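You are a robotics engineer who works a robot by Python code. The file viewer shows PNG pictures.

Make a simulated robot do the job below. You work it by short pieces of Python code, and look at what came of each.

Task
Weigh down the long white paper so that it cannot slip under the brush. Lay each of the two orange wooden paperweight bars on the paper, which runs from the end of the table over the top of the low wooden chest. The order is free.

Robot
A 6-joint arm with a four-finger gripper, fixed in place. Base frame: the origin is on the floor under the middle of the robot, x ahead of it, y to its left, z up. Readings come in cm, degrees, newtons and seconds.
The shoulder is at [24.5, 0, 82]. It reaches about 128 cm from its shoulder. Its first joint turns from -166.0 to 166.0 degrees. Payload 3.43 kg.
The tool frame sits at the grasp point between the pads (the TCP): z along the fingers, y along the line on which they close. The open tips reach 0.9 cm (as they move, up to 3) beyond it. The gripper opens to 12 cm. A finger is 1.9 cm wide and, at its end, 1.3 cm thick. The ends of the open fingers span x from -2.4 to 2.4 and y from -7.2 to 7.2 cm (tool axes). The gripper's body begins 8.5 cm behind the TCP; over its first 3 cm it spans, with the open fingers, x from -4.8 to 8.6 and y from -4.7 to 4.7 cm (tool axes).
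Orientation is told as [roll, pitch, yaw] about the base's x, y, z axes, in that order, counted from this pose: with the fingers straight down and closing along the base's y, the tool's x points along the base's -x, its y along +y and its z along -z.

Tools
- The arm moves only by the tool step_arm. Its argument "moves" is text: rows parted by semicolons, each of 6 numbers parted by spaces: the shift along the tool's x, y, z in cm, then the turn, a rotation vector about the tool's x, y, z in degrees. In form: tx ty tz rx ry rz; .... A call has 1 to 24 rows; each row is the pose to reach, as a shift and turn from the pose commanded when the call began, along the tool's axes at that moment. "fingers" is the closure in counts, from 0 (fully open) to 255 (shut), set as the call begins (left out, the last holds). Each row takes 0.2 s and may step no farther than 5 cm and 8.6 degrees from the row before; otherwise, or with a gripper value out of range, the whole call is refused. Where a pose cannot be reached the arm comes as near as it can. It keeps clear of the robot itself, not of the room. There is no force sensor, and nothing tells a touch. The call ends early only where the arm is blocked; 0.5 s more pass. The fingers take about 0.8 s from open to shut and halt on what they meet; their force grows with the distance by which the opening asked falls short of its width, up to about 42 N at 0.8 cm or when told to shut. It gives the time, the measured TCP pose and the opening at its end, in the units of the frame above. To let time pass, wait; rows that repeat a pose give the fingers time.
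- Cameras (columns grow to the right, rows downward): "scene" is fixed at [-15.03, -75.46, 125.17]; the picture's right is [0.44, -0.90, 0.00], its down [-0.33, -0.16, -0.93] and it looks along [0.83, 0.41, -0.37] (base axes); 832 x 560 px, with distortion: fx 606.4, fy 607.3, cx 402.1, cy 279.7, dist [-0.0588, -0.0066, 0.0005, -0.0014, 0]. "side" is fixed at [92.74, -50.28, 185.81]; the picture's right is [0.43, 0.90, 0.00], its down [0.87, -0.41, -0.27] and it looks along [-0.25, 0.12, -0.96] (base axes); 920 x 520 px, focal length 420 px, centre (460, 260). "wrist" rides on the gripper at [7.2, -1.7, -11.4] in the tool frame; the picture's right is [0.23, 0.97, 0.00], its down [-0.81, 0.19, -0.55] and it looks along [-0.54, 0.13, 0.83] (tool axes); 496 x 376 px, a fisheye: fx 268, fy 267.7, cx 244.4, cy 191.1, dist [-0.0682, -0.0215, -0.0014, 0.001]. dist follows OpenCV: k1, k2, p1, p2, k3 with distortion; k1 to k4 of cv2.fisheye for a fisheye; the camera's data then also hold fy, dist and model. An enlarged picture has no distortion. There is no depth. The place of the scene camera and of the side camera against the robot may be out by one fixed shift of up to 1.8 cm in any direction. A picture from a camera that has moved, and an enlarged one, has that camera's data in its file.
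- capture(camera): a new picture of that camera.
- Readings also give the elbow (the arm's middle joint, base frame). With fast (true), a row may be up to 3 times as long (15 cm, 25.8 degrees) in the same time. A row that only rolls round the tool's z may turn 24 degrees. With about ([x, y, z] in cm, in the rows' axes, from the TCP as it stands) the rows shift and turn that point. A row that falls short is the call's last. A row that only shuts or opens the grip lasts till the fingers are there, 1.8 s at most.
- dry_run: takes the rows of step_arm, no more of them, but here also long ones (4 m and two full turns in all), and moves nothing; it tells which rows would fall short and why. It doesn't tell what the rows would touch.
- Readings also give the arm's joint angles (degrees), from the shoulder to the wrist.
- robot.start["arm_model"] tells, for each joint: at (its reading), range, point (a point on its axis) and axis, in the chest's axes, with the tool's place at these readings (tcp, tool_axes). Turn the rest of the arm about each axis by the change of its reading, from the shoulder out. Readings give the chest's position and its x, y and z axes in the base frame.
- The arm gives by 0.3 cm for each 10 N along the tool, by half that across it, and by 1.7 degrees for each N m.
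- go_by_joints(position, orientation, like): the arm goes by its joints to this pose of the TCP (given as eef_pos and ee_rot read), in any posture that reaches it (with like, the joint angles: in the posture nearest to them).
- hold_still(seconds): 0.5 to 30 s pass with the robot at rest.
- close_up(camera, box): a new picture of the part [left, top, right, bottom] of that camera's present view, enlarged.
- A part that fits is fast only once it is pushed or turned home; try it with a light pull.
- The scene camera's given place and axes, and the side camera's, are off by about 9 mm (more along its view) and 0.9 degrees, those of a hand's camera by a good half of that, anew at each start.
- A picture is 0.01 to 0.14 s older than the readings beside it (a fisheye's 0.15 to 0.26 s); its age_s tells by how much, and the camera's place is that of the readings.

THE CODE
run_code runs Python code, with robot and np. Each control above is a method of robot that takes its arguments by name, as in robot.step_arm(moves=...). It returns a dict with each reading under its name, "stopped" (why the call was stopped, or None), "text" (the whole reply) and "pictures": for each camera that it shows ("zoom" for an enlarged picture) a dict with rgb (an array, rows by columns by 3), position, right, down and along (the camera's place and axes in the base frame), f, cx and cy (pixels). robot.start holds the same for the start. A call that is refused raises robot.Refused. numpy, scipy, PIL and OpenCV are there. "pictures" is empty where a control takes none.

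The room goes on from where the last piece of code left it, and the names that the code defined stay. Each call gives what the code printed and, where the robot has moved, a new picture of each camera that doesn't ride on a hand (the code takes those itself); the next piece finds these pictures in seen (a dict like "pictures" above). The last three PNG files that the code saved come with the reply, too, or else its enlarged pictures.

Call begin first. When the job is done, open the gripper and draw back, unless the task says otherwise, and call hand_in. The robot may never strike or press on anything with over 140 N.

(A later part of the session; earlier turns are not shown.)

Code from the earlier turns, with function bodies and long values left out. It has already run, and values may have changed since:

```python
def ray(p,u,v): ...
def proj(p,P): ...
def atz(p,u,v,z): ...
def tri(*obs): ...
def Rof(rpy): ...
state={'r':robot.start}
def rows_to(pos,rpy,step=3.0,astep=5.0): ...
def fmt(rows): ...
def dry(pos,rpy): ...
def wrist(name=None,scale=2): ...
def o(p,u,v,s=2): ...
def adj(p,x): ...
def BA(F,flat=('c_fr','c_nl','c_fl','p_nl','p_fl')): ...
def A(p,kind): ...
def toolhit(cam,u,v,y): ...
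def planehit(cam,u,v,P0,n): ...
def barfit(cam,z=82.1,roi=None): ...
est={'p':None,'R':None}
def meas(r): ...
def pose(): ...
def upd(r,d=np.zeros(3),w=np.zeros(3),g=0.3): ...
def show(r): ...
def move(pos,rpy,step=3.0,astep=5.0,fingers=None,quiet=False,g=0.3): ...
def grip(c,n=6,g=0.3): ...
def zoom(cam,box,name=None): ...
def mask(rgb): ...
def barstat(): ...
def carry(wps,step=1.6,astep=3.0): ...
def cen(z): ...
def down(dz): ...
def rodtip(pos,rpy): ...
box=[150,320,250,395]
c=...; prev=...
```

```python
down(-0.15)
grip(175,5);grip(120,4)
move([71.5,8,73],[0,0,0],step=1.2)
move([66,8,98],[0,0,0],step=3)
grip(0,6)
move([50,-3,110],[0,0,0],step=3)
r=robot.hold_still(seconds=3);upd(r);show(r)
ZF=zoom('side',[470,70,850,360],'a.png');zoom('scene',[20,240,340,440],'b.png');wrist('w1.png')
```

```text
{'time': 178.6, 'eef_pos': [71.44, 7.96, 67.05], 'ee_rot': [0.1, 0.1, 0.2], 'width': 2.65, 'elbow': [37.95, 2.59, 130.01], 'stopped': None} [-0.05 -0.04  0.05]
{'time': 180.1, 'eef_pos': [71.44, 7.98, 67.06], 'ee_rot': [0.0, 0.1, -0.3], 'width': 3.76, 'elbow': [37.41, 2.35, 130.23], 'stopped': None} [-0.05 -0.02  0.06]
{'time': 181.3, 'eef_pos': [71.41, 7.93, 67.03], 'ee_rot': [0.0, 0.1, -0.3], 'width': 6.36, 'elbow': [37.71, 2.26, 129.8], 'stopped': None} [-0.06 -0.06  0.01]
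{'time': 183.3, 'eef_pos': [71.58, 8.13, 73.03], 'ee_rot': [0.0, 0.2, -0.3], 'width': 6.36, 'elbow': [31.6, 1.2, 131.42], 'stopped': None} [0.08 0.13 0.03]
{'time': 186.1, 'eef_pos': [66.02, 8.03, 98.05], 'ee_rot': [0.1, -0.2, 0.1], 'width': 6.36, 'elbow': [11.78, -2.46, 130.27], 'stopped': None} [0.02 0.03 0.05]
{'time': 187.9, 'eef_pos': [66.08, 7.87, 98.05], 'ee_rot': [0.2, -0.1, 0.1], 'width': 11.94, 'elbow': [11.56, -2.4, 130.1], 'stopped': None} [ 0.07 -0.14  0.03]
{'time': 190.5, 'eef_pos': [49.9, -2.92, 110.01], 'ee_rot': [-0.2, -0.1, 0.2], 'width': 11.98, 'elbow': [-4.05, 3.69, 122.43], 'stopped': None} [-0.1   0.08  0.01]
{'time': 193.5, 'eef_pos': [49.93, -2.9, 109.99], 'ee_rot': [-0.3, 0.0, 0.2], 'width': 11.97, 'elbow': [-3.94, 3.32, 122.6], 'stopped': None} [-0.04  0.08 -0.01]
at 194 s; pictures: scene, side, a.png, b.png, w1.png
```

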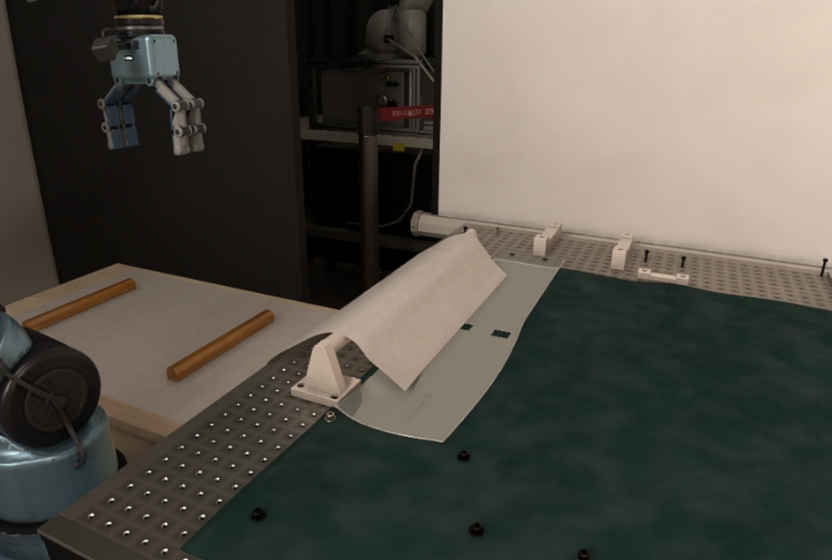

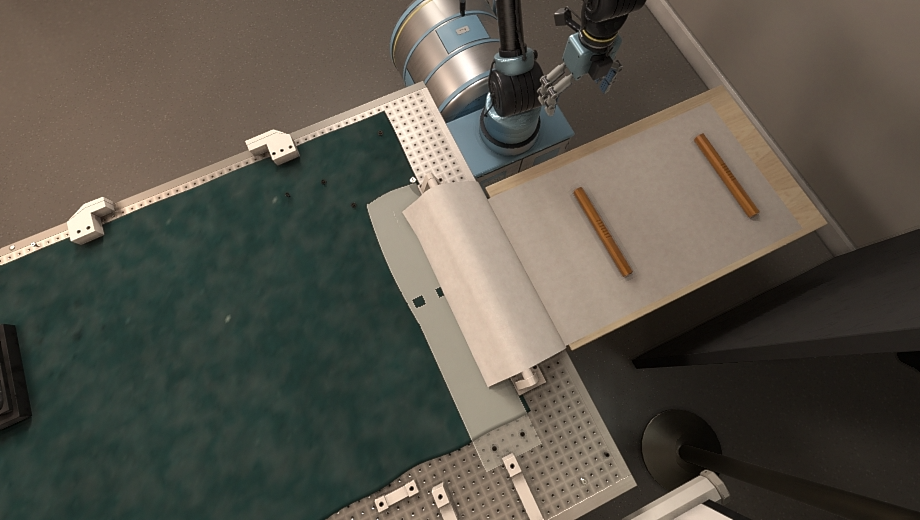

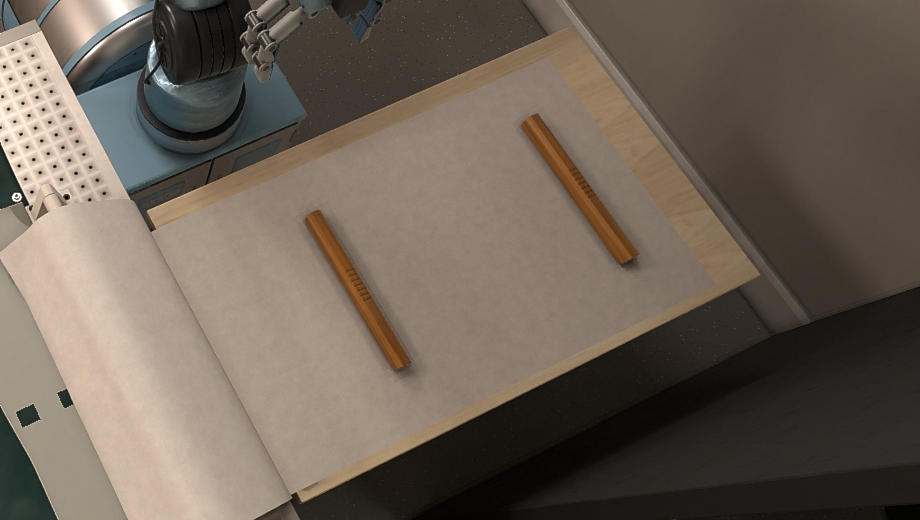

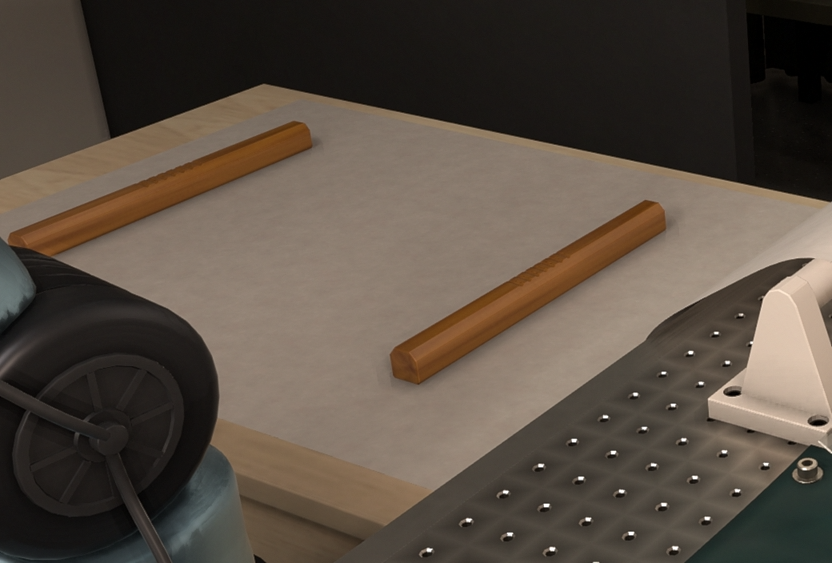

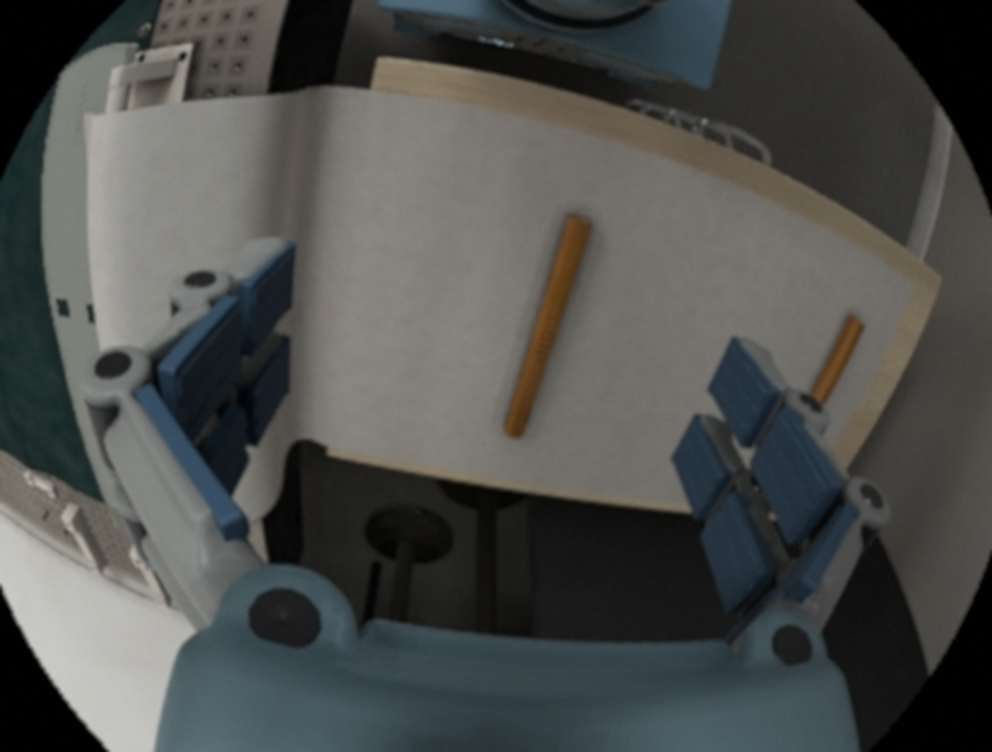

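Request:
hand_in()

```text
Handed in.
```

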